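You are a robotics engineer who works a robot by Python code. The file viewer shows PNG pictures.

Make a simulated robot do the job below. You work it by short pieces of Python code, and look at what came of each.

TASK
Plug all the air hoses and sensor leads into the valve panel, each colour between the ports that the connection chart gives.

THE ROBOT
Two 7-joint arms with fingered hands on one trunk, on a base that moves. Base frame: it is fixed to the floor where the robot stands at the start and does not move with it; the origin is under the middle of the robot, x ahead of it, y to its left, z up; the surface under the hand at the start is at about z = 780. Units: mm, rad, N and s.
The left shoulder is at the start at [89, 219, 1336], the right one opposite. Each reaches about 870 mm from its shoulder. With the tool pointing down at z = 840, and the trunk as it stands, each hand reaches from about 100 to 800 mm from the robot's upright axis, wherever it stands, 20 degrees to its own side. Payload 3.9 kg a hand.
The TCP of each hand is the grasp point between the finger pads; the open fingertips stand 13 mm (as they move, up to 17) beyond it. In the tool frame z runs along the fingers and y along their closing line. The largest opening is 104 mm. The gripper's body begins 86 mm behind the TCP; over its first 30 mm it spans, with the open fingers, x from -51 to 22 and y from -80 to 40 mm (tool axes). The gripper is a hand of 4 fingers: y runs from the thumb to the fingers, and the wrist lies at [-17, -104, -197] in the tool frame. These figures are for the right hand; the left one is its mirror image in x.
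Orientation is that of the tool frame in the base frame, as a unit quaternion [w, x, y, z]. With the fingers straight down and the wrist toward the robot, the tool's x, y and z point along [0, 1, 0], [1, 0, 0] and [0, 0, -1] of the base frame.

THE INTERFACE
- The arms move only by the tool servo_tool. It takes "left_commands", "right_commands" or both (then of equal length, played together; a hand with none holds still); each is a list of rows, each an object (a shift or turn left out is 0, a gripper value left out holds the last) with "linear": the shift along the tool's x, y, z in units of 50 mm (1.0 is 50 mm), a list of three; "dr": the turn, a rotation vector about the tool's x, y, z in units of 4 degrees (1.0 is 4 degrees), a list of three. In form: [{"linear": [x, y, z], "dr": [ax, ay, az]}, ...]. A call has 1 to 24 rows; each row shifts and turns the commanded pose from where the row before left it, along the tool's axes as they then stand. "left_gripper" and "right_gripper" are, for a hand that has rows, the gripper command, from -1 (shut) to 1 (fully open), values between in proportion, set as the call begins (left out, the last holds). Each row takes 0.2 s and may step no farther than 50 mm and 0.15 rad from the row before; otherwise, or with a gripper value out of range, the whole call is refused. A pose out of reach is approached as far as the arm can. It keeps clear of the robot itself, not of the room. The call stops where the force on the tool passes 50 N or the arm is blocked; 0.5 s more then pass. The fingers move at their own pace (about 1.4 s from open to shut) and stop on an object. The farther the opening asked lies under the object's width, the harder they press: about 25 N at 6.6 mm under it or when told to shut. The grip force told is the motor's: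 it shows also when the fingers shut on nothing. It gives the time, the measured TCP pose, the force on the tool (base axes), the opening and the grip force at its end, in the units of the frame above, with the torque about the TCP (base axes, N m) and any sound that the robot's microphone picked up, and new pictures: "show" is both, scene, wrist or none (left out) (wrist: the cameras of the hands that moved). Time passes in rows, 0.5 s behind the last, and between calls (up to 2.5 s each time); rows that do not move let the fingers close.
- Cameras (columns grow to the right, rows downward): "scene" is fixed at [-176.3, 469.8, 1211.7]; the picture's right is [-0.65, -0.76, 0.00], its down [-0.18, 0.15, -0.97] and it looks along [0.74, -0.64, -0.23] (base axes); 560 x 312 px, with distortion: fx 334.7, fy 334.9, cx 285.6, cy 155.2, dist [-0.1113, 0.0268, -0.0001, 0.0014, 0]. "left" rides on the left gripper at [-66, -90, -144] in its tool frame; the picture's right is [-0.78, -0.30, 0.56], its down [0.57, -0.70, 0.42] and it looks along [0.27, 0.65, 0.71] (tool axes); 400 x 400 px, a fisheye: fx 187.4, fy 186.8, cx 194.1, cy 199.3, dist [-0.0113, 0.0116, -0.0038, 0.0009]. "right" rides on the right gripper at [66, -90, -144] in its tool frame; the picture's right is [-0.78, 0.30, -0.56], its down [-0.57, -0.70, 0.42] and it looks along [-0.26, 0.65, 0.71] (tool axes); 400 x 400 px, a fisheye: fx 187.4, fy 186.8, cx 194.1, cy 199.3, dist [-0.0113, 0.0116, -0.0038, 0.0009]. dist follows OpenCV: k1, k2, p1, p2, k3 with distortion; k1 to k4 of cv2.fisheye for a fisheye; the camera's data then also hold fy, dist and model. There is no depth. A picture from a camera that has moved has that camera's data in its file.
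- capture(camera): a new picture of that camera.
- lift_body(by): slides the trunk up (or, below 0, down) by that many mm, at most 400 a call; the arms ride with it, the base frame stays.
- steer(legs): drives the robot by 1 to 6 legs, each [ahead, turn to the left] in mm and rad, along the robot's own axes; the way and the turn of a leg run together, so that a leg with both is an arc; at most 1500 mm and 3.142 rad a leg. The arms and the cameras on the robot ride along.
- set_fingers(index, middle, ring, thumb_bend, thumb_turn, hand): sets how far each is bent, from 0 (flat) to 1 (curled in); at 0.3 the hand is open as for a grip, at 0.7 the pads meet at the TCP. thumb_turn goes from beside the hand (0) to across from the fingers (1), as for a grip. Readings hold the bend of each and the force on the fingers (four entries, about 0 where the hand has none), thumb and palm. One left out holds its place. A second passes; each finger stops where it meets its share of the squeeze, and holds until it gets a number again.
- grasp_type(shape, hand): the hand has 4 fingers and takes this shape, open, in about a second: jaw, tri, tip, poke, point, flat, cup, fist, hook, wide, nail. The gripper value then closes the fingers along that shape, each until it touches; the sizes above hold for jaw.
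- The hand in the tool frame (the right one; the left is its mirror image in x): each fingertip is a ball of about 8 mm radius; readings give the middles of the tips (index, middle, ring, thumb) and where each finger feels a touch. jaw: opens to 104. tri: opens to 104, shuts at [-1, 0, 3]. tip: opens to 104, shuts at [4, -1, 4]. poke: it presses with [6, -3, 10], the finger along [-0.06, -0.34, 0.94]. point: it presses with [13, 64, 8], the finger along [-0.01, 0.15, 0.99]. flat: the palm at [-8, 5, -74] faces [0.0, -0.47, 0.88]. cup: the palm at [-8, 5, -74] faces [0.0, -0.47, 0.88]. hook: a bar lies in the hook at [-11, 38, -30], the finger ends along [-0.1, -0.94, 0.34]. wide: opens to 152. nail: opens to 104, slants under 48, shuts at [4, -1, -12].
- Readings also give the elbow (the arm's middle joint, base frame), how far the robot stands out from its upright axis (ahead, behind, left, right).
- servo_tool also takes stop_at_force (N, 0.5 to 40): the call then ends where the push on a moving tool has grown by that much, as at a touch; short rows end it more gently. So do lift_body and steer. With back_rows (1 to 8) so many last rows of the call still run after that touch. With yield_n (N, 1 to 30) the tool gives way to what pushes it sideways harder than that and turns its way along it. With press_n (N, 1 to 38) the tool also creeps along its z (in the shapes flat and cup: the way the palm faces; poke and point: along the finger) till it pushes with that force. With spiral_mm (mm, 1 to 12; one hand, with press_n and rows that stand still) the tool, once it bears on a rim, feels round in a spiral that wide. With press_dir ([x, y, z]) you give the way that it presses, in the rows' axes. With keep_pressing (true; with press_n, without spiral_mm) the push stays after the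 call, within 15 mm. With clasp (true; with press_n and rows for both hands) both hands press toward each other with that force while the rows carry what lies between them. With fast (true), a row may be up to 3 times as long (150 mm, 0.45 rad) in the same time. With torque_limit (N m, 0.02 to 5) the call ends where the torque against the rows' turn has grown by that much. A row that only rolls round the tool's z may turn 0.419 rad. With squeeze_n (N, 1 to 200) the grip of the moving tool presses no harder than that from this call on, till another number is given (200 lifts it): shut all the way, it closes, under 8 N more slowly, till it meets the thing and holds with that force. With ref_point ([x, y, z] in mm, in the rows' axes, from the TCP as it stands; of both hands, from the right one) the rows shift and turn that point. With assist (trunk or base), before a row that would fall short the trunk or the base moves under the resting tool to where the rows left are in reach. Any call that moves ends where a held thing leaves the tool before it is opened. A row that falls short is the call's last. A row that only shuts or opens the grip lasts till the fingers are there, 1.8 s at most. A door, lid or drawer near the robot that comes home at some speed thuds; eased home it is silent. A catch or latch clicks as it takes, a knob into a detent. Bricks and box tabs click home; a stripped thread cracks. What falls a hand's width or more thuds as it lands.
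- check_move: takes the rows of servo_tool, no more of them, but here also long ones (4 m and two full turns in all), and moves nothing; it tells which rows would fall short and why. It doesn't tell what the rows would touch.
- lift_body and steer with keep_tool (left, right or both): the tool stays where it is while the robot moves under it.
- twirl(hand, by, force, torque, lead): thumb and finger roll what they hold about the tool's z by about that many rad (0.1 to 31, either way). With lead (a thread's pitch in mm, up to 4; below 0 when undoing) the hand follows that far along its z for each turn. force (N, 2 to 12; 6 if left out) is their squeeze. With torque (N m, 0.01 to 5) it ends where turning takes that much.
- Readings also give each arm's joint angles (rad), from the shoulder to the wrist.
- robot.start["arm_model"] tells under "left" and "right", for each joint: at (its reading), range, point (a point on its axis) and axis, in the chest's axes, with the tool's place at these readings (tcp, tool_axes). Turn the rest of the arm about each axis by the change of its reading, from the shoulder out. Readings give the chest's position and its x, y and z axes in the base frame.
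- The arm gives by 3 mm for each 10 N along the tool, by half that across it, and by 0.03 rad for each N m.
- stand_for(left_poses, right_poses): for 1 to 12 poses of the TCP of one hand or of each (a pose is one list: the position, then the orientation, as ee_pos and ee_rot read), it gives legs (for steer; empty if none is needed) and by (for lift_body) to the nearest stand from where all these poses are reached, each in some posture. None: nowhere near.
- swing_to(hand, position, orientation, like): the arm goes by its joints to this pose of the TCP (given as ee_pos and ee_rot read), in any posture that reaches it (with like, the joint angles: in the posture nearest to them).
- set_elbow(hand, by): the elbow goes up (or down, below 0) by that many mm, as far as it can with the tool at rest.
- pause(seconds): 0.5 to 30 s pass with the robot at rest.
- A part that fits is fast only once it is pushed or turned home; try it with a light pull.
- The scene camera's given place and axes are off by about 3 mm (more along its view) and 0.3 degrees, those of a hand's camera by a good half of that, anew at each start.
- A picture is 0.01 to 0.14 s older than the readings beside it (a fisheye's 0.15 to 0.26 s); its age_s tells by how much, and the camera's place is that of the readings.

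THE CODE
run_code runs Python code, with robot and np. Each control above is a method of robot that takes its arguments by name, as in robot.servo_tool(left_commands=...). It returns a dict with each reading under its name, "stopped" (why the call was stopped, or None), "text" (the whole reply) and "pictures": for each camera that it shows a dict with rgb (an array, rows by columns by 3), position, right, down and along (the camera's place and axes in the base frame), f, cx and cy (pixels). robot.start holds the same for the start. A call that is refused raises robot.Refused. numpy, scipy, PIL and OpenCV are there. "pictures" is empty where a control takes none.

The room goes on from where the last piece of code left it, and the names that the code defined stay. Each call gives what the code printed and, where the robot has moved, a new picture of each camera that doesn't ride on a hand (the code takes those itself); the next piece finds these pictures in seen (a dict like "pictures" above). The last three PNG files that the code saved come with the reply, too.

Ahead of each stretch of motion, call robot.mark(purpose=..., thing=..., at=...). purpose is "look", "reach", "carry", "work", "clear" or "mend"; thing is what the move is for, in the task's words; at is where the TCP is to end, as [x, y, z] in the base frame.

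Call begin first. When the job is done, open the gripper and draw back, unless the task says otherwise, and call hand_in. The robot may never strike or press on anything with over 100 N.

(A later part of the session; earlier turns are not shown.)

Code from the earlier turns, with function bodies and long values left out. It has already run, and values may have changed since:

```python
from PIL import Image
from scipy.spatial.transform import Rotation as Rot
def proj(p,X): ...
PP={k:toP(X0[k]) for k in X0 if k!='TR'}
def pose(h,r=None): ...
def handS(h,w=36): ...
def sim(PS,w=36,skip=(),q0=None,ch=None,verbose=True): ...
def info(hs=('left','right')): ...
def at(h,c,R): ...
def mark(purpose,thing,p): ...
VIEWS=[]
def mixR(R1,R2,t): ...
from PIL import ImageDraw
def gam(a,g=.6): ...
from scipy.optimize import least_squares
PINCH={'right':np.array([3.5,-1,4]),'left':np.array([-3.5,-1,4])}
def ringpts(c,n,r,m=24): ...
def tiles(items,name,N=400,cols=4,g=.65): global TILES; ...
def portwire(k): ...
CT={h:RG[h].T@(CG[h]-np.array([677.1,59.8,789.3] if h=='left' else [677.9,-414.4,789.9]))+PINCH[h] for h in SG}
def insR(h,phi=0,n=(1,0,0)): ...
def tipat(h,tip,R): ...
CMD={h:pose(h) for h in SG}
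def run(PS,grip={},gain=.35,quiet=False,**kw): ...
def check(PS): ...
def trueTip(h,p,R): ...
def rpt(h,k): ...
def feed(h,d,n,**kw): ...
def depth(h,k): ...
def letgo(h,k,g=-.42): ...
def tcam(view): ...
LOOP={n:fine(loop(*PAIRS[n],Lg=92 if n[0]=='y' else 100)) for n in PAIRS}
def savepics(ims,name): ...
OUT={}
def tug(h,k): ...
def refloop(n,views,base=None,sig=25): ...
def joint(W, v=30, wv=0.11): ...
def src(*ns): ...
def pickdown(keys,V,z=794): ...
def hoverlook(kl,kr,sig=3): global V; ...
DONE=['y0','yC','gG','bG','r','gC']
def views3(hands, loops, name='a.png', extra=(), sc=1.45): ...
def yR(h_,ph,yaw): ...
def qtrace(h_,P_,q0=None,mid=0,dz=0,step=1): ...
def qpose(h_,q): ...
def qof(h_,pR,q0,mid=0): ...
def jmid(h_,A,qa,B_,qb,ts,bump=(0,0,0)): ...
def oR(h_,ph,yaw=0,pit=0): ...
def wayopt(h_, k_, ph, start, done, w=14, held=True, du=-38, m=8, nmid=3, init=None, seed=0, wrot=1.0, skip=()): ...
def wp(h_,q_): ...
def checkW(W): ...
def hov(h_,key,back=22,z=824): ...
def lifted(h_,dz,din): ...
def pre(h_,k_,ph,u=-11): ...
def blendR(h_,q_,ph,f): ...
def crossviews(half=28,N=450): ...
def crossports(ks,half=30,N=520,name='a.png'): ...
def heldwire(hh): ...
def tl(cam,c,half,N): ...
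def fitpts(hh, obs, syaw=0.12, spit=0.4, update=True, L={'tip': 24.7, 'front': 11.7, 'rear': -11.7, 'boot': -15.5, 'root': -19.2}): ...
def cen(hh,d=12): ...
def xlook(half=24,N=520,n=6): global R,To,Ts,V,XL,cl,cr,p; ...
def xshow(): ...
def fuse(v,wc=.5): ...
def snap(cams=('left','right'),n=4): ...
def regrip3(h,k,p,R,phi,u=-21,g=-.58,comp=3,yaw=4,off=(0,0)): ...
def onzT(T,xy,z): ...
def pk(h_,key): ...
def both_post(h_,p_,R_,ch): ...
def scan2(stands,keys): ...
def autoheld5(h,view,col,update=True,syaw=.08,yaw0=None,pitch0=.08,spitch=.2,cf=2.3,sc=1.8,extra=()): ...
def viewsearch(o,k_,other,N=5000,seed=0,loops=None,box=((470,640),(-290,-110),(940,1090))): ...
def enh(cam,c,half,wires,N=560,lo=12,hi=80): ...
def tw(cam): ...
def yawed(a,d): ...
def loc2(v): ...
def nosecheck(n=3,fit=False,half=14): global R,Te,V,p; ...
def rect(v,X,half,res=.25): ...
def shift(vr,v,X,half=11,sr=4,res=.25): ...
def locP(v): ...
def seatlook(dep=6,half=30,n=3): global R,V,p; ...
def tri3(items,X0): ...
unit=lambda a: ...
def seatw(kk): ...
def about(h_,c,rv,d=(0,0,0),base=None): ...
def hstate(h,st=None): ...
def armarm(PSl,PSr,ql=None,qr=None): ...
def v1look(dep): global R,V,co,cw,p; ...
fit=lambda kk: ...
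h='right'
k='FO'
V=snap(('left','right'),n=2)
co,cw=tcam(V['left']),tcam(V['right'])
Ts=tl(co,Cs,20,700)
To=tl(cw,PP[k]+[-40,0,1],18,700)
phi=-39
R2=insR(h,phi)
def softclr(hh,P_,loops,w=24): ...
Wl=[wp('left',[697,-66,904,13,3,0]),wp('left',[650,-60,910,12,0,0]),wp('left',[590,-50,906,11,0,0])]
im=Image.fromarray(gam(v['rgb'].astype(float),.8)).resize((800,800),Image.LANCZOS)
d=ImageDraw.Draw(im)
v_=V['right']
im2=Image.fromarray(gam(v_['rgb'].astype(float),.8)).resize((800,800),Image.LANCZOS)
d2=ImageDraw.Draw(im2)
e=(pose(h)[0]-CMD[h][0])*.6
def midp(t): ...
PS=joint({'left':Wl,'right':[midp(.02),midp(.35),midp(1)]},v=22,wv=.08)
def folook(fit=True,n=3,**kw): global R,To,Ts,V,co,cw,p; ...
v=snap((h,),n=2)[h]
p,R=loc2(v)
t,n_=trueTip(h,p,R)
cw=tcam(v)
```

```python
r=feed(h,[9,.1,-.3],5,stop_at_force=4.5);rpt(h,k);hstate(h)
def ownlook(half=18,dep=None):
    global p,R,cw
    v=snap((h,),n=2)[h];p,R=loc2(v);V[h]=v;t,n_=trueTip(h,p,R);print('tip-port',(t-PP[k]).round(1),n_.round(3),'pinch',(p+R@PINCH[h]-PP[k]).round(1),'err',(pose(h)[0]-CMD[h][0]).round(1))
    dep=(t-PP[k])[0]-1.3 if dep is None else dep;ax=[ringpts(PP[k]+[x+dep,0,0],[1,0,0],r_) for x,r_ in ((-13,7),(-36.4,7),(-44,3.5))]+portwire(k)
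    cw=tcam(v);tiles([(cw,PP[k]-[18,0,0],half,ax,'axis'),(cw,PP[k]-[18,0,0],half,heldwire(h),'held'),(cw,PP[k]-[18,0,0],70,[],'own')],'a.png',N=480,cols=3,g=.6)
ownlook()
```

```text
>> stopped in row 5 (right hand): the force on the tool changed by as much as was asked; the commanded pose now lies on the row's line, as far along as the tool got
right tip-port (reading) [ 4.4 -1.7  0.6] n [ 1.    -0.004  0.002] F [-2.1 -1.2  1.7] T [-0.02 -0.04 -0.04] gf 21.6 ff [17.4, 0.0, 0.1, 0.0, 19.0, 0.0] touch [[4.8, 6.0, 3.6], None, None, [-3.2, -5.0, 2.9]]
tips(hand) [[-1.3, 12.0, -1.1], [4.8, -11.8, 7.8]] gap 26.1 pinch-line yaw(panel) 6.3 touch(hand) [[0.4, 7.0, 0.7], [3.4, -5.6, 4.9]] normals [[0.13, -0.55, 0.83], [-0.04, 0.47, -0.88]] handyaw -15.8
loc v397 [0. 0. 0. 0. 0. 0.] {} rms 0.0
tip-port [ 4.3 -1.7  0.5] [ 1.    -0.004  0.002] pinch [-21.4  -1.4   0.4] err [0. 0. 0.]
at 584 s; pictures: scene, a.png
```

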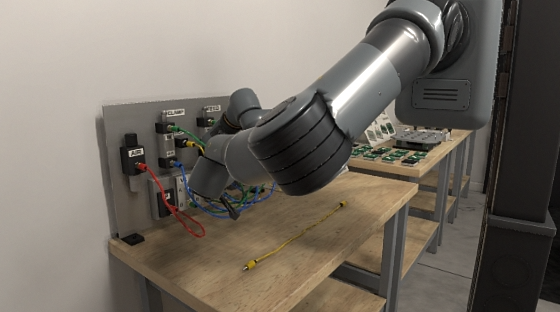

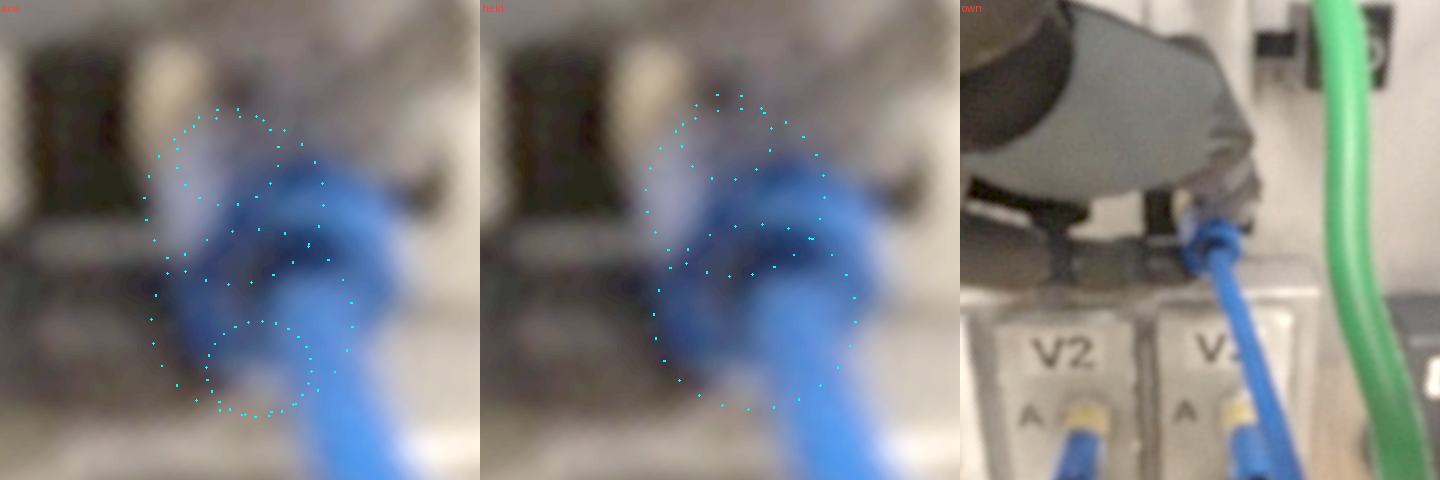

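```python
tipc=PP[k]+[3,-1,0.5];N_=6;fw=[.3,.8,1.6,3,4.6,6.2]
PS={h:[about(h,tipc,np.array([0,-4.5,-1.5])*min(1,(i+1)/3),np.array([fw[i],0,0])+np.array([0,.3,-.8])*min(1,(i+1)/3)) for i in range(N_)]}
sim(PS,w=14,skip=(k,));check(PS)
r=run(PS,gain=0,quiet=True,stop_at_force=12);rpt(h,k);hstate(h);ownlook()
```

```text
right n 6 ikerr 0 margin (np.float64(0.53), 5, 2) q [ 0.9   0.13 -1.09  1.21 -0.04 -1.28 -0.22] [('CS', (6.3, 5, 39)), ('~yC', (9.4, 2, 29)), ('~gF', (13.4, 5, 48)), ('Fcyl', (14.0, 5, 0))]
arm-arm (56, 2)
check: every row is in reach
right tip-port (reading) [ 7.5 -2.6  0.4] n [ 0.996 -0.028  0.08 ] F [-6.5 -1.6  2.5] T [-0.02 -0.06 -0.02] gf 25.1 ff [23.8, 0.0, 0.1, 0.0, 25.8, 0.0] touch [[4.8, 6.8, 2.9], None, None, [-3.5, -5.2, 2.4]]
tips(hand) [[-1.1, 10.2, -0.3], [4.3, -12.0, 8.9]] gap 24.6 pinch-line yaw(panel) -2.5 touch(hand) [[-0.0, 7.8, 1.4], [3.2, -5.9, 5.4]] normals [[0.16, -0.37, 0.92], [0.06, 0.39, -0.92]] handyaw -17.3
loc v398 [0. 0. 0. 0. 0. 0.] {} rms 0.0
tip-port [ 7.5 -2.5  0.3] [ 0.996 -0.027  0.08 ] pinch [-18.1  -1.6  -1.8] err [-3.1 -1.2  0.5]
at 585 s; pictures: scene, a.png
```

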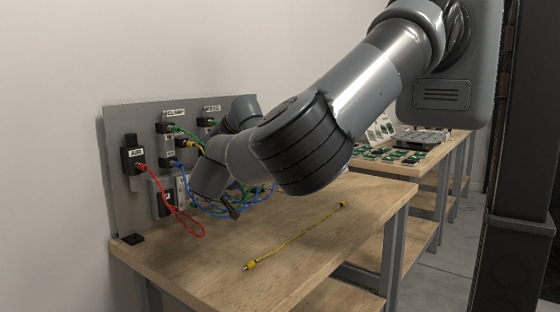

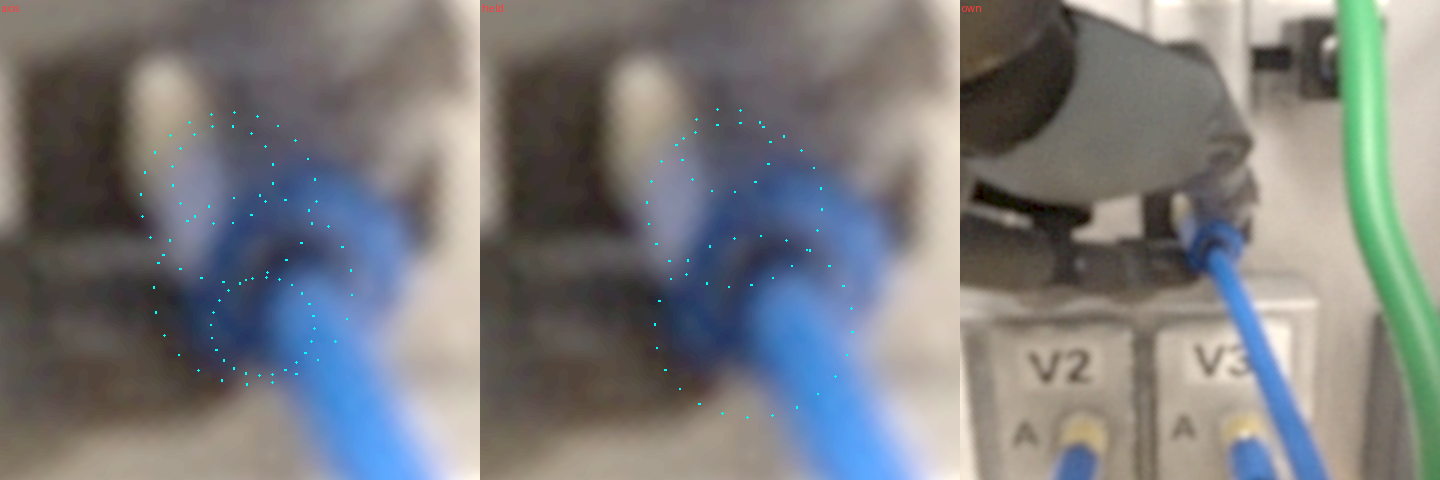

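```python
pc,Rc=CMD[h]
PS={h:[(pc+[.8,1.0,-.2],Rc),(pc+[2.2,2.0,-.4],Rc),(pc+[4,2.2,-.5],Rc),(pc+[5.6,2.2,-.5],Rc)]}
r=run(PS,gain=0,quiet=True,stop_at_force=12);rpt(h,k);hstate(h);ownlook()
```

```text
right tip-port (reading) [10.5 -0.2  0.8] n [ 0.996 -0.027  0.083] F [-16.1  -2.4   1.8] T [-0.01 -0.04 -0.12] gf 24.8 ff [24.9, 0.1, 0.0, 0.1, 27.8, 0.0] touch [[5.5, 5.1, 2.7], None, None, [-4.7, -7.1, 2.1]]
tips(hand) [[-0.3, 9.5, -0.4], [4.4, -13.0, 7.5]] gap 24.3 pinch-line yaw(panel) -6.8 touch(hand) [[-0.9, 6.3, 0.7], [3.5, -8.0, 6.1]] normals [[-0.41, -0.45, 0.8], [0.1, 0.58, -0.81]] handyaw -17.3
loc v399 [0. 0. 0. 0. 0. 0.] {} rms 0.0
tip-port [10.4  0.1  0.8] [ 0.996 -0.028  0.083] pinch [-15.2   1.   -1.4] err [-5.7 -0.9  1.3]
at 586 s; pictures: scene, a.png
```

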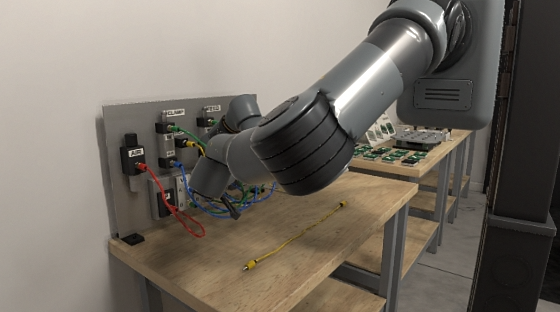

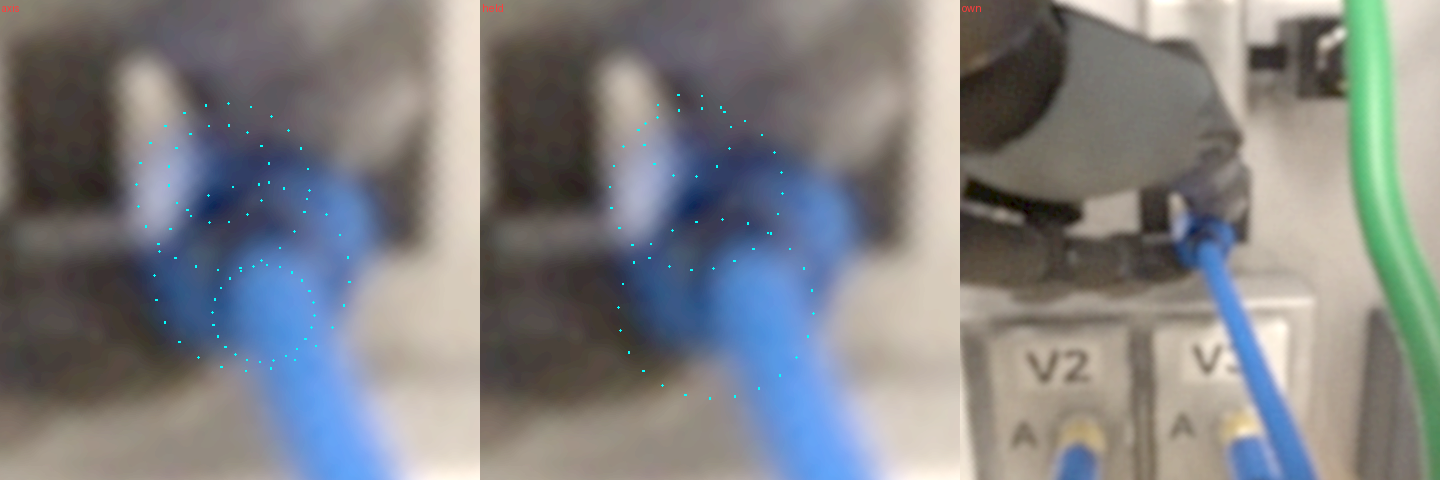

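```python
r=feed(h,[7,-.3,-.8],4,stop_at_force=11);rpt(h,k);hstate(h)
```

```text
>> heard: snap
right tip-port (reading) [15.8  1.5  0.5] n [ 0.996 -0.032  0.083] F [-18.   -3.9   1.2] T [-0.02 -0.09 -0.11] gf 25.0 ff [25.3, 0.0, 0.0, 0.0, 28.2, 0.0] touch [[5.5, 3.9, 2.6], None, None, [-4.9, -8.4, 1.6]]
tips(hand) [[-1.2, 8.5, -0.4], [4.9, -13.6, 7.0]] gap 24.1 pinch-line yaw(panel) -0.8 touch(hand) [[-1.1, 5.1, 0.5], [3.1, -9.3, 6.3]] normals [[-0.25, -0.56, 0.79], [-0.12, 0.71, -0.7]] handyaw -17.5
at 588 s; pictures: scene
```

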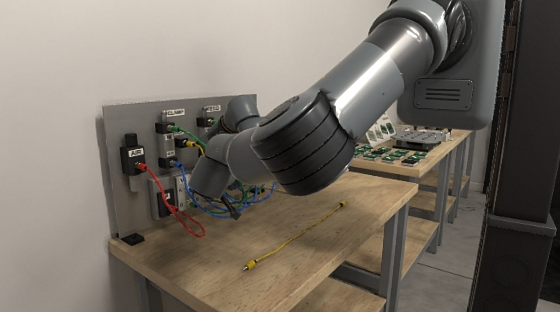

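```python
OUT[h]=np.array([0,2.5,-.5]);ok=tug(h,k);print(ok);hstate(h)
if ok and depth(h,k)>11:
    mark('clear','blue hose plug in FEED OUT',pose(h)[0]);letgo(h,k,g=-.54);DONE.append('bF');info()
    V=snap(('left','right'),n=4);loc2(V['left']);p,R=loc2(V['right']);cw=tcam(V['right'])
    tiles([(cw,PP[k]-[18,0,0],22,seatw(k),'FO'),(cw,PP[k]-[18,0,0],110,[],'own'),(tcam(V['left']),PP['V1A']-[15,0,0],25,seatw('V1A'),'V1A')],'a.png',N=480,cols=3,g=.6)
```

```text
right tip-port (reading) [12.8 -1.  -0.8] n [ 0.996 -0.028  0.087] F [2.5 1.4 2.4] T [ 0.04 -0.11 -0.03] gf 24.9 ff [21.9, 0.1, 0.1, 0.0, 24.0, 0.0] touch [[4.3, 5.1, 1.0], None, None, [-5.4, -6.5, 2.8]]
True
tips(hand) [[-1.3, 9.7, -0.3], [5.7, -10.8, 10.4]] gap 24.2 pinch-line yaw(panel) 7.1 touch(hand) [[-1.4, 6.0, 2.7], [4.6, -7.6, 6.2]] normals [[-0.19, -0.2, 0.96], [-0.08, 0.04, -1.0]] handyaw -17.3
open 24.3
left pinch [588.5 -50.7 908.6] F [ 0.1  0.2 -1. ] w 26.8 gf 0.0 tips [-9.3, 19.3, 4.3] [-0.2, -20.9, 2.5] ff [0.0, 0.0, 0.0, 0.0, 0.1, 0.1] q [ 0.24  1.04 -0.65  1.86  2.02 -0.26 -1.87]
right pinch [ 698.8 -173.   973.9] F [-0.6 -0.3 -0.4] w 24.3 gf 0.1 tips [8.6, 19.1, 3.6] [0.0, -20.9, 4.0] ff [0.1, 0.0, 0.0, 0.0, 0.0, 0.0] q [ 0.9   0.13 -1.09  1.2  -0.04 -1.28 -0.23]
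loc v400 [0. 0. 0. 0. 0. 0.] {} rms 0.0
loc v401 [0. 0. 0. 0. 0. 0.] {} rms 0.0
at 590 s; pictures: scene, a.png
```

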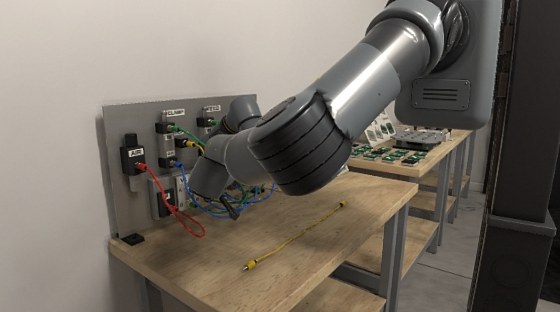

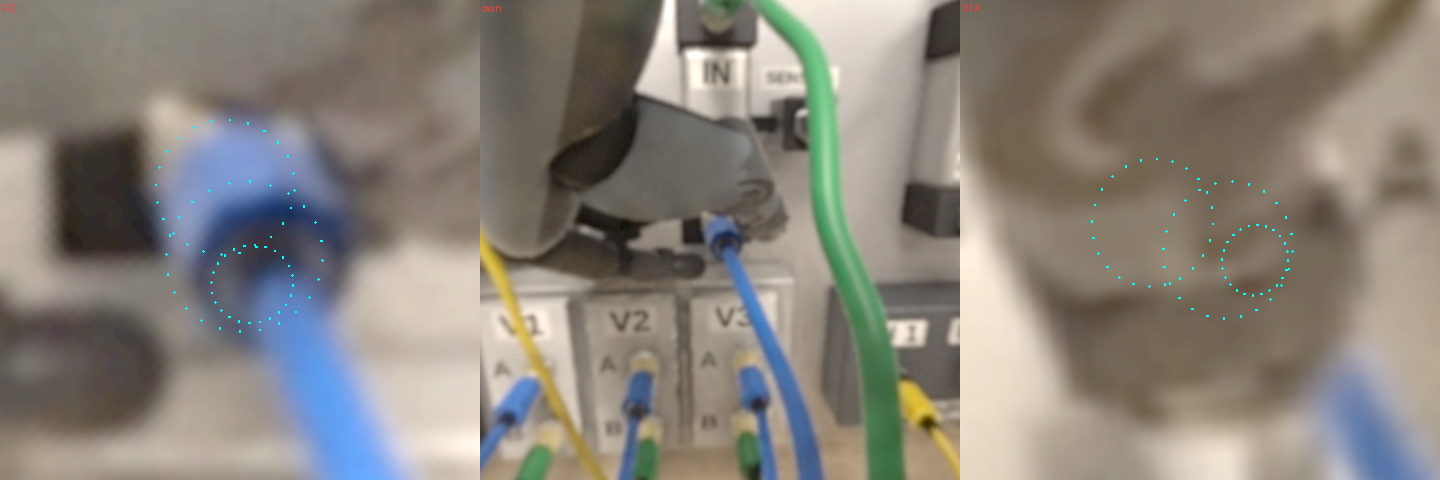

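```python
V['scene']=snap(('scene',),n=1)['scene'] if False else seen['scene']|{'cam':'scene'}
try:
    refloop('bF',[V['left'],V['right'],VIEWS[391],VIEWS[392]])
except Exception as ex_: print(ex_)
ims=[]
for c in ('left','right'):
    im=Image.fromarray(gam(V[c]['rgb'].astype(float),.8)).resize((800,800),Image.LANCZOS);d=ImageDraw.Draw(im)
    for n in DONE:
        for x,y in proj(tcam(V[c]),LOOP[n][::2])*2+.5: d.ellipse([x-1.5,y-1.5,x+1.5,y+1.5],fill={'b':(255,0,255),'g':(0,255,255),'y':(255,255,255),'r':(255,255,0)}[n[0]])
    ims.append(np.array(im))
Image.fromarray(np.hstack(ims)).save('a.png')
CMD['left']=pose('left');CMD['right']=pose('right')
views3([('left',)+CMD['left'],('right',)+CMD['right']],DONE,'b.png')
```

```text
bF [-25.  26.  55.   1.  10.   5.  -7.   3.   8.] [[682, -68, 891], [626, -60, 884], [577, -57, 871], [541, -88, 861], [530, -141, 877], [544, -176, 915], [576, -183, 949], [625, -177, 968], [682, -171, 978]]
at 590 s; pictures: a.png, b.png
```

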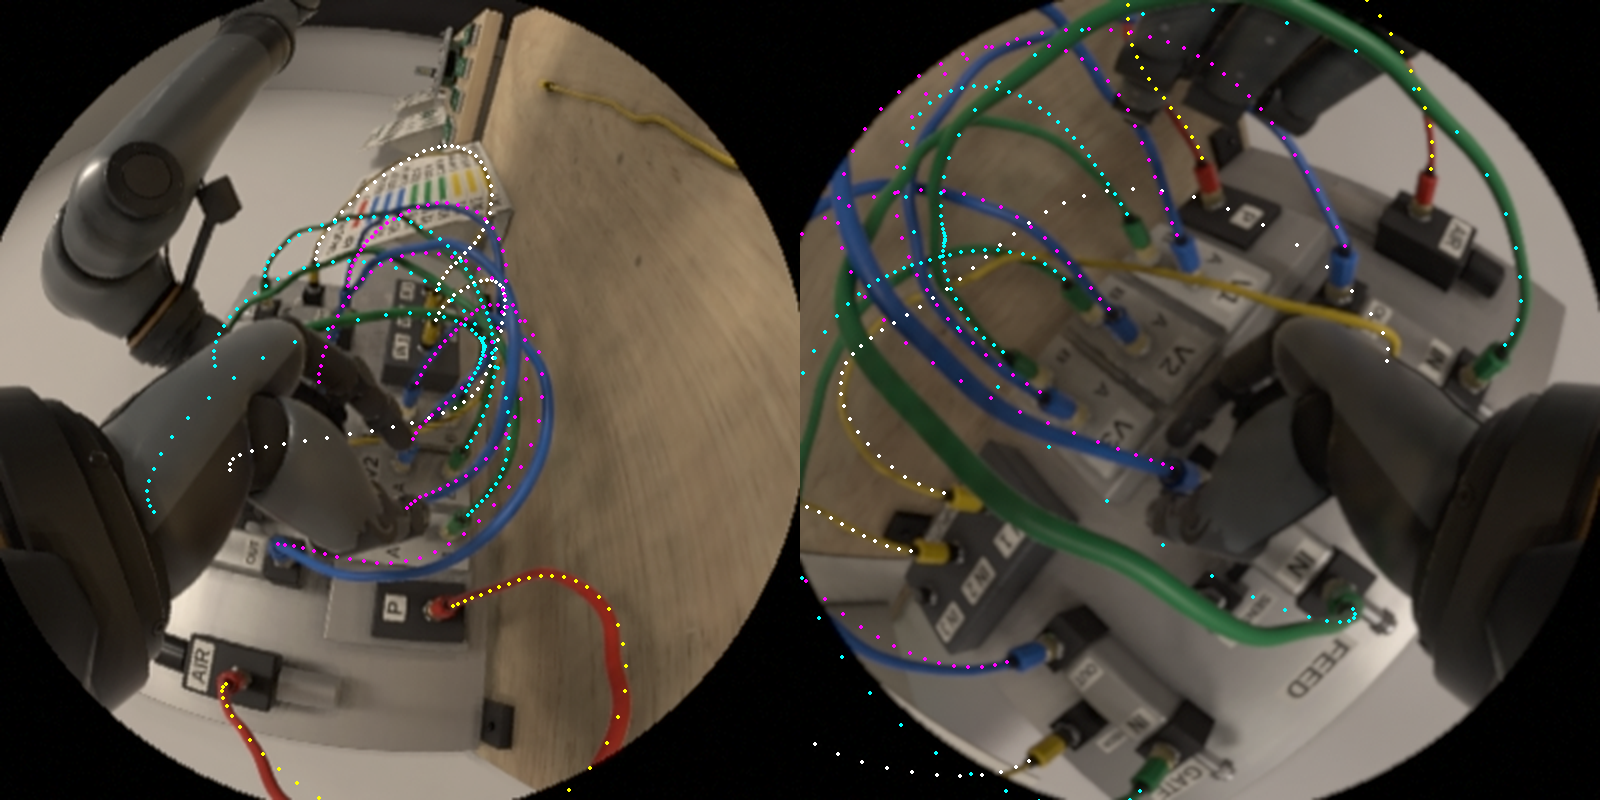

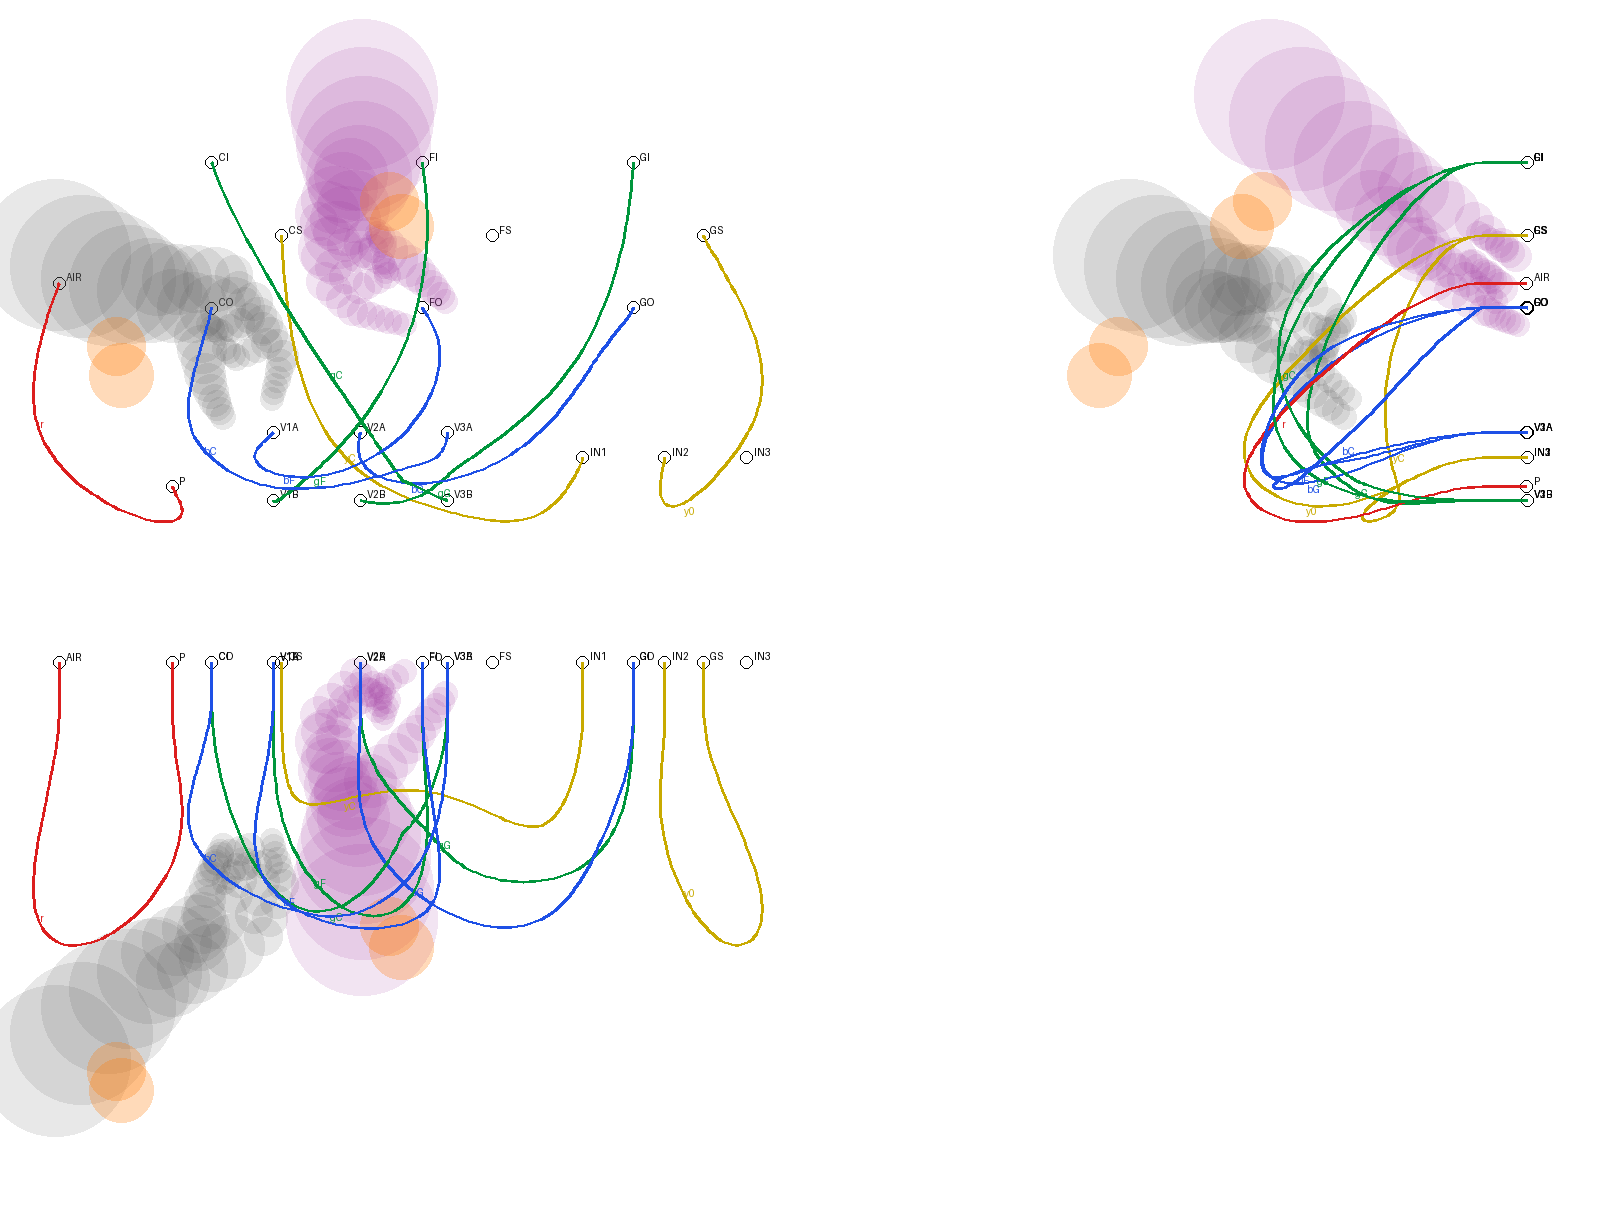

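```python
def eul(hh,R_):
    s_=least_squares(lambda x:Rot.from_matrix(oR(hh,*x)@R_.T).as_rotvec(),[0,0,0]);return s_.x.round(1)
print(eul('right',CMD['right'][1]),eul('left',CMD['left'][1]))
HL,HR=hov('left','Y3L'),hov('right','Y3R')
print((HL[0]+HL[1]@PINCH['left']).round(),(HR[0]+HR[1]@PINCH['right']).round(),eul('left',HL[1]),eul('right',HR[1]))
def mixw(hh,c,Ra,Rb,t): return at(hh,c,mixR(Ra,Rb,t))
Rr=oR('right',-31,0,0);Rl=oR('left',11,0,0)
Wr=[wp('right',[672,-166,982,-41,11,-3]),wp('right',[630,-153,992,-41,3,0]),wp('right',[575,-150,1005,-37,0,0]),wp('right',[505,-180,1014,-29,0,0]),mixw('right',[440,-275,985],Rr,HR[1],.3),mixw('right',[412,-400,895],Rr,HR[1],.8),HR]
Wl=[wp('left',[570,-48,910,11,0,0]),wp('left',[540,-44,914,11,0,0]),wp('left',[505,-36,918,11,0,0]),mixw('left',[465,-25,918],Rl,HL[1],.15),mixw('left',[428,-20,895],Rl,HL[1],.5),mixw('left',[412,-20,855],Rl,HL[1],.88),HL]
PS=joint({'left':Wl,'right':Wr},v=34,wv=.12)
q=sim(PS,w=24,skip=('FO',));check(PS)
for hh in PS: print(hh,softclr(hh,PS[hh],DONE));qtrace(hh,PS[hh],step=4)
```

```text
[-37.3  17.3  -6.4] [11.3 -0.5 -0.2]
[410. -24. 824.] [ 415. -453.  824.] [-1.5 90.7  0. ] [-1.5 88.7  0. ]
left n 22 ikerr 0 margin (np.float64(0.09), 10, 4) q [ 0.13  0.6  -0.95  2.    2.48  1.78 -2.39] [('~gC', (5.5, 0, 7)), ('~bC', (11.5, 0, 10)), ('~bF', (27.0, 0, 10)), ('~yC', (28.6, 0, 0))]
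right n 22 ikerr 0 margin (np.float64(0.17), 18, 6) q [-0.07  0.47 -1.04  1.75 -0.84 -1.8   1.05] [('~gF', (-3.1, 3, 12)), ('~bF', (5.3, 0, 11)), ('~yC', (8.4, 0, 29)), ('CS', (10.7, 0, 39))]
arm-arm (24, 20)
check: every row is in reach
left {'gC': (6, 0, 7, 'at125'), 'bC': (12, 0, 10, 'at140')}
0 [581. -50. 909.] [ 0.23  1.07 -0.65  1.9   2.02 -0.24 -1.86] e0 m0.62 ch195
4 [500. -35. 918.] [-0.08  1.22 -0.48  2.15  2.08 -0.16 -1.93] e0 m0.37 ch208
8 [446. -22. 912.] [ 0.14  1.47 -0.92  2.41  2.52  0.62 -2.16] e0 m0.11 ch129
12 [424. -20. 889.] [ 0.11  1.19 -0.96  2.4   2.63  1.16 -2.36] e0 m0.11 ch70
16 [414. -20. 867.] [ 0.1   0.9  -0.96  2.28  2.57  1.53 -2.42] e0 m0.24 ch78
20 [410. -23. 830.] [ 0.12  0.63 -0.95  2.04  2.48  1.76 -2.4 ] e0 m0.25 ch83
21 [410. -24. 824.] [ 0.13  0.6  -0.95  2.    2.48  1.78 -2.39] e0 m0.23 ch83
right {'yC': (8, 0, 29, 'at30'), 'gF': (-3, 3, 12, 'at340'), 'bF': (5, 0, 11, 'at435')}
0 [ 688. -170.  977.] [ 0.89  0.14 -1.09  1.27 -0.01 -1.31 -0.29] e0 m0.54 ch83
4 [ 567. -151. 1006.] [ 0.7   0.26 -1.11  1.82  0.02 -1.46 -0.42] e0 m0.55 ch81
8 [ 471. -216. 1007.] [ 0.43  0.4  -1.23  2.18 -0.32 -1.59 -0.18] e0 m0.34 ch58
12 [ 433. -297.  975.] [ 0.24  0.48 -1.29  2.18 -0.68 -1.72  0.15] e0 m0.28 ch14
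16 [ 414. -368.  924.] [ 0.07  0.51 -1.23  2.06 -0.86 -1.81  0.54] e0 m0.19 ch27
20 [ 414. -443.  839.] [-0.06  0.48 -1.06  1.8  -0.85 -1.81  0.99] e0 m0.19 ch71
21 [ 415. -453.  824.] [-0.07  0.47 -1.04  1.75 -0.84 -1.8   1.05] e0 m0.20 ch78
at 590 s; pictures: scene
```

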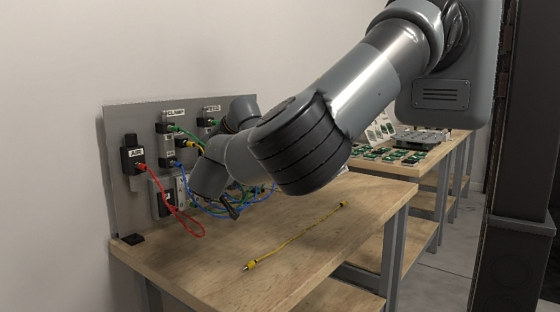

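```python
mark('reach','yellow sensor lead (FEED SENSOR to IN 3)',HR[0])
r=run(PS,gain=.35);info();hoverlook('Y3L','Y3R')
```

```text
left end err [ 0.4  0.7 -1.2] [0.01 0.27 0.21]
right end err [-1.1  1.1 -1. ] [ 0.16 -0.12 -0.02]
left pinch [410.3 -23.6 822.8] F [ 0.6  0.2 -0.9] w 26.8 gf 0.0 tips [-9.3, 19.3, 4.3] [-0.2, -20.9, 2.5] ff [0.0, 0.1, 0.0, 0.0, 0.1, 0.0] q [ 0.06  0.56 -0.89  2.    2.42  1.74 -2.44]
right pinch [ 414.4 -452.   823. ] F [-0.2  0.3  0.6] w 23.9 gf 0.1 tips [8.6, 19.1, 3.6] [0.0, -20.9, 4.0] ff [0.0, 0.1, 0.0, 0.1, 0.0, 0.0] q [-0.14  0.4  -0.96  1.74 -0.93 -1.74  1.  ]
Y3L [408.5  -1.  786.3] moved [-1.2 -1.2 -0.6] yaw -2.6 cost 120
Y3R [ 417.6 -473.6  786.4] moved [ 1.6  4.  -0.5] yaw 1.3 cost 90
at 595 s; pictures: scene, a.png, b.png
```

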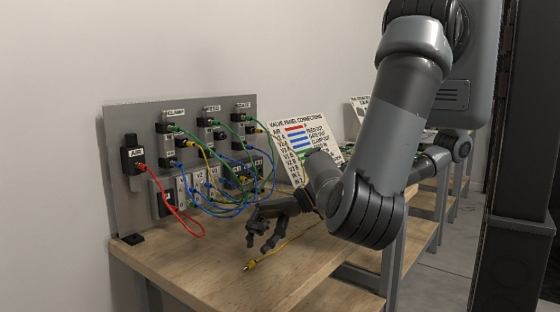

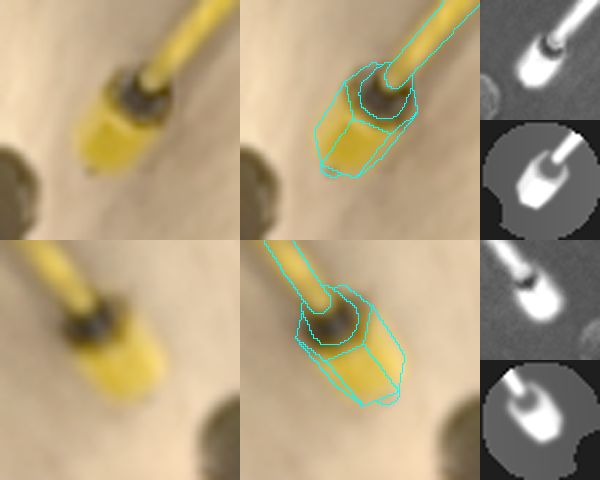

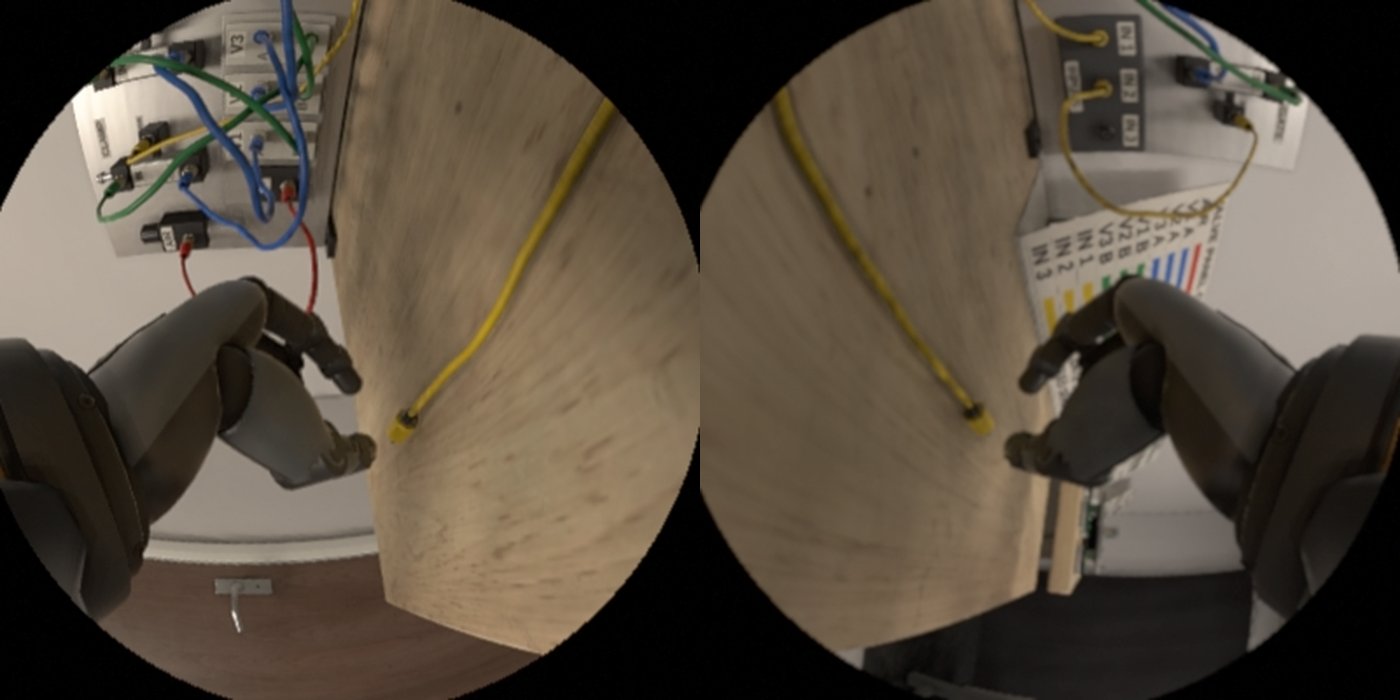

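```python
VH=dict(V)
print(seen['scene'].keys())
lat=pickdown(['Y3L','Y3R'],V);info()
```

```text
dict_keys(['position', 'right', 'down', 'along', 'f', 'cx', 'cy', 'fy', 'dist', 'model', 'age_s', 'rgb'])
left end err [ 0.2 -0.9 -0.1] [ 0.21 -0.07 -0.37]
right end err [ 0.2  1.4 -1.3] [ 0.28 -0.12  0.08]
Y3L [409.4  -1.1 786.7] moved [ 0.9 -0.1 -0.2] yaw -1.2 cost 184
left lat [0.8 0.9]
Y3R [ 416.5 -474.6  787. ] moved [-1.1 -0.9  0.1] yaw 1.1 cost 123
right lat [-2.  -1.7]
left pinch [408.7  -4.5 794.5] F [-0.3 -0.1  0. ] w 26.8 gf 0.0 tips [-9.3, 19.3, 4.3] [-0.2, -20.9, 2.5] ff [0.1, 0.1, 0.1, 0.1, 0.1, 0.0] q [ 0.04  0.56 -0.88  1.92  2.41  1.67 -2.37]
right pinch [ 418.4 -470.4  793.1] F [ 0.3  1.  -0.2] w 23.9 gf 0.1 tips [8.6, 19.1, 3.6] [0.0, -20.9, 4.0] ff [0.0, 0.1, 0.0, 0.0, 0.0, 0.0] q [-0.15  0.43 -0.94  1.66 -0.91 -1.66  1.07]
at 596 s; pictures: scene, a.png
```

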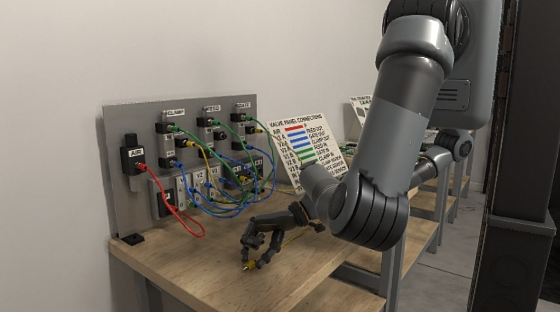

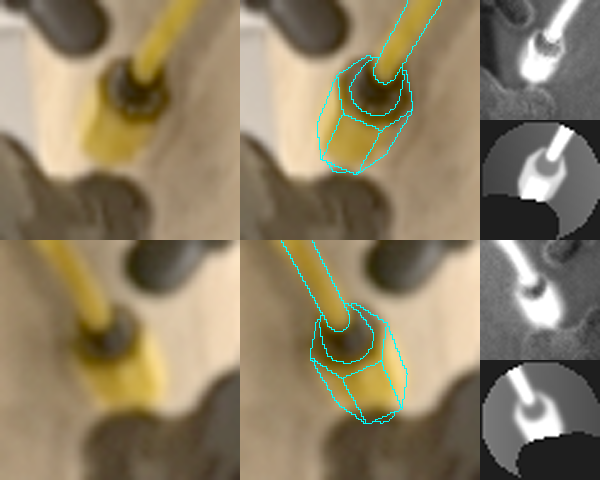

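```python
sc=dict(seen['scene']);sc['cam']='scene'
try: tcam(sc);ok=True
except Exception as ex_: print(ex_);ok=False
print([ (i,v['cam']) for i,v in enumerate(VIEWS) if v['cam']=='scene'][-3:])
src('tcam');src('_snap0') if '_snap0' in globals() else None
Vs=snap(('scene','left','right'),n=3)
for c in ('left','right'): Vs[c]['true']=Vs[c]['tool']
OLD={n:LOOP[n].copy() for n in LOOP}
ims=[]
def drawl(v,scale,loops,box=None):
    im=Image.fromarray(gam(v['rgb'].astype(float),.8));im=im.resize((int(im.width*scale),int(im.height*scale)),Image.LANCZOS);d=ImageDraw.Draw(im)
    for n in loops:
        for x,y in (proj(tcam(v),LOOP[n][::2])+.5)*scale: d.ellipse([x-1.3,y-1.3,x+1.3,y+1.3],fill={'b':(255,0,255),'g':(0,255,255),'y':(255,255,255),'r':(255,255,0)}[n[0]])
    return np.array(im.crop(box) if box else im)
Image.fromarray(np.hstack([drawl(Vs['scene'],5,DONE,(550,480,1500,1230)),drawl(VH['left'],4,DONE,(100,0,850,750))])).save('a.png')
Image.fromarray(drawl(VH['right'],4,DONE,(700,0,1500,700))).save('b.png')
```

```text
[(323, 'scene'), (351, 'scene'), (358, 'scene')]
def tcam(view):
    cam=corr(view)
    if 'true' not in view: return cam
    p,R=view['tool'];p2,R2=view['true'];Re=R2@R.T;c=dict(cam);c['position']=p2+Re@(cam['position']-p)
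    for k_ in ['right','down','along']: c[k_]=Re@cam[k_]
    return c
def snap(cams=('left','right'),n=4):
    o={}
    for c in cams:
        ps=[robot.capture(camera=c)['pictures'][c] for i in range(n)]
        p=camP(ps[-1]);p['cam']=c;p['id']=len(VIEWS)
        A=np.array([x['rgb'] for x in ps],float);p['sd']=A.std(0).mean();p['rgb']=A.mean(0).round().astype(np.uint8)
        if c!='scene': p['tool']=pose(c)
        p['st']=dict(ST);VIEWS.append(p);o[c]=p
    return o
at 596 s; pictures: a.png, b.png
```

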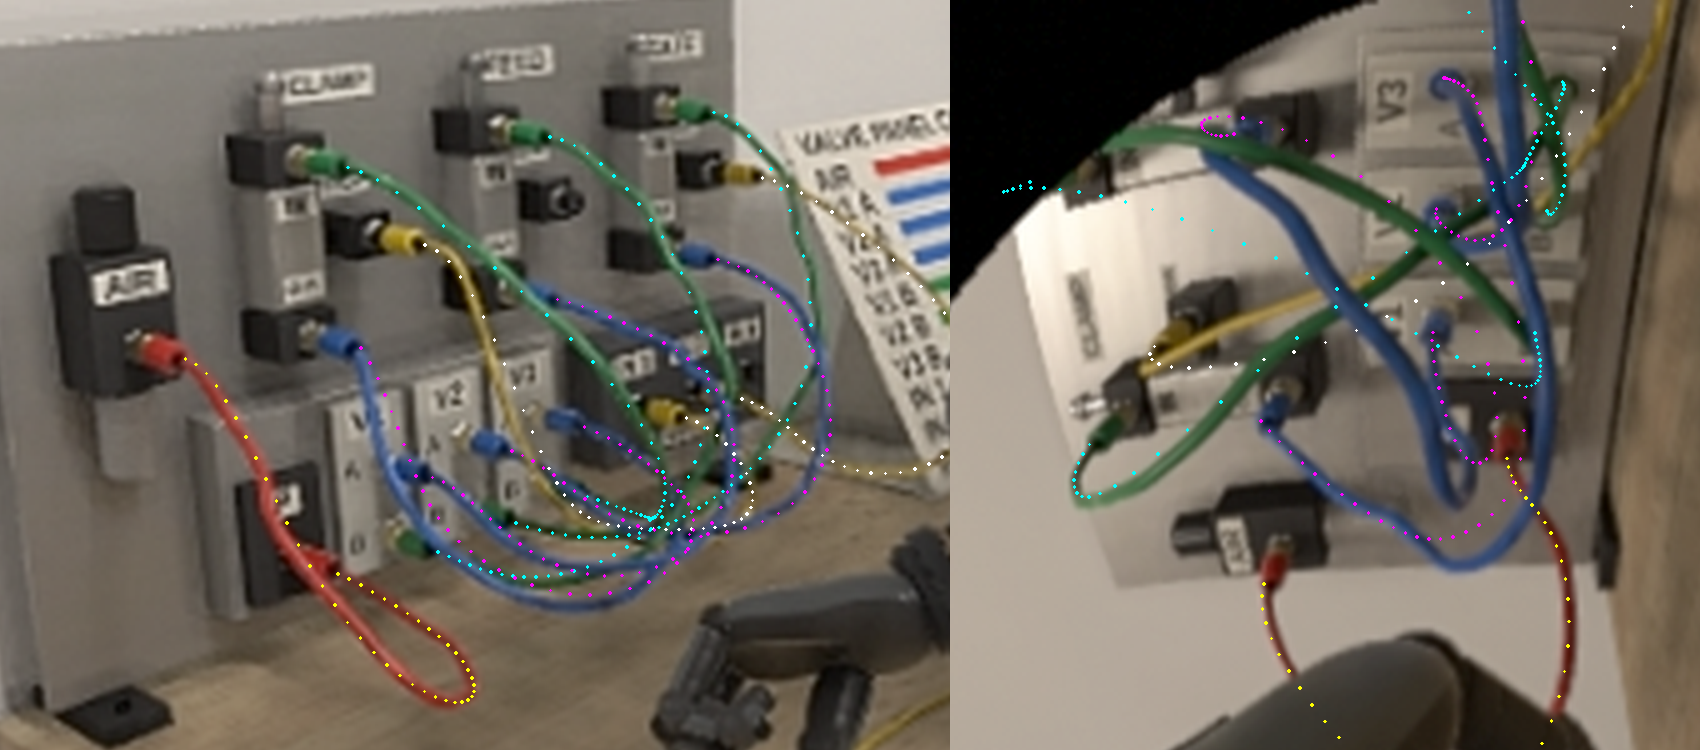

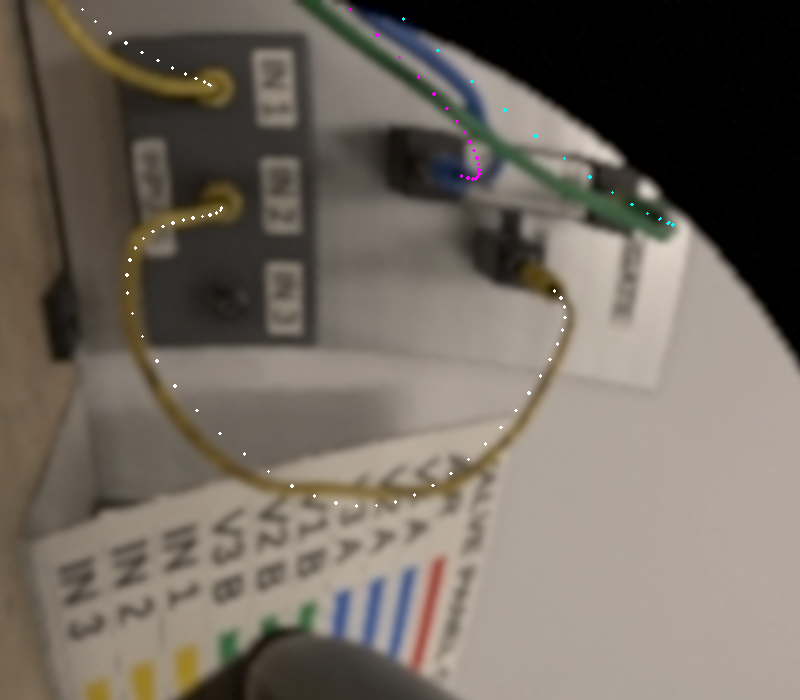

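```python
for n in ('gF','gG','bG','y0','yC','bF'):
    refloop(n,[Vs['scene'],VH['left'],VH['right'],VIEWS[400],VIEWS[401]],base=OLD[n],sig=15)
Image.fromarray(np.hstack([drawl(Vs['scene'],5,DONE,(550,480,1500,1230)),drawl(VH['left'],4,DONE,(100,0,850,750))])).save('a.png')
its=[]
for vid in (391,393,389,401,395,392):
    v=VIEWS[vid];its.append((tcam(v),PP['CS']-[12,0,0],30,seatw('CS'),str(vid)))
its+=[(tcam(Vs['scene']),PP[kk]-[12,0,0],30,seatw(kk),kk) for kk in ('CS','GS')]
tiles(its,'b.png',N=380,cols=4,g=.6)
```

```text
gF [  9. -20. -14.   3.   5.   3.  -2.  -2.  -3.] [[682, -68, 845], [634, -72, 842], [594, -88, 845], [564, -117, 862], [549, -151, 894], [553, -179, 940], [580, -188, 997], [626, -179, 1051], [682, -171, 1078]]
gG [ 6. -5. -8. -3.  2.  7. -6. -5.  2.] [[682, -128, 845], [633, -144, 844], [603, -170, 848], [590, -186, 856], [580, -208, 867], [571, -254, 897], [582, -298, 959], [624, -316, 1037], [682, -317, 1078]]
bG [-0. -0.  9. -3.  2. -6. -0. -3.  3.] [[682, -128, 891], [630, -128, 881], [584, -139, 865], [544, -176, 860], [531, -230, 882], [553, -272, 925], [592, -297, 958], [633, -312, 972], [682, -317, 978]]
y0 [ 16.   7. -35.  -6.   5.  34.   2.  -4.  -9.] [[682, -339, 874], [636, -335, 861], [595, -333, 845], [550, -348, 844], [533, -376, 853], [550, -400, 866], [585, -402, 912], [630, -380, 986], [682, -365, 1027]]
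yC [ 21. -18. -10.  18.  -5.  -8.  19. -17.  -0.] [[682, -74, 1027], [649, -87, 982], [648, -114, 904], [644, -142, 850], [625, -178, 831], [607, -227, 827], [609, -268, 837], [635, -282, 859], [682, -282, 874]]
bF [-14.  11.   6.   5.  -7.   1.   0.   0.  -7.] [[682, -68, 891], [625, -60, 882], [573, -57, 871], [533, -83, 869], [516, -130, 890], [528, -162, 922], [566, -173, 947], [622, -173, 966], [682, -171, 978]]
at 596 s; pictures: a.png, b.png
```

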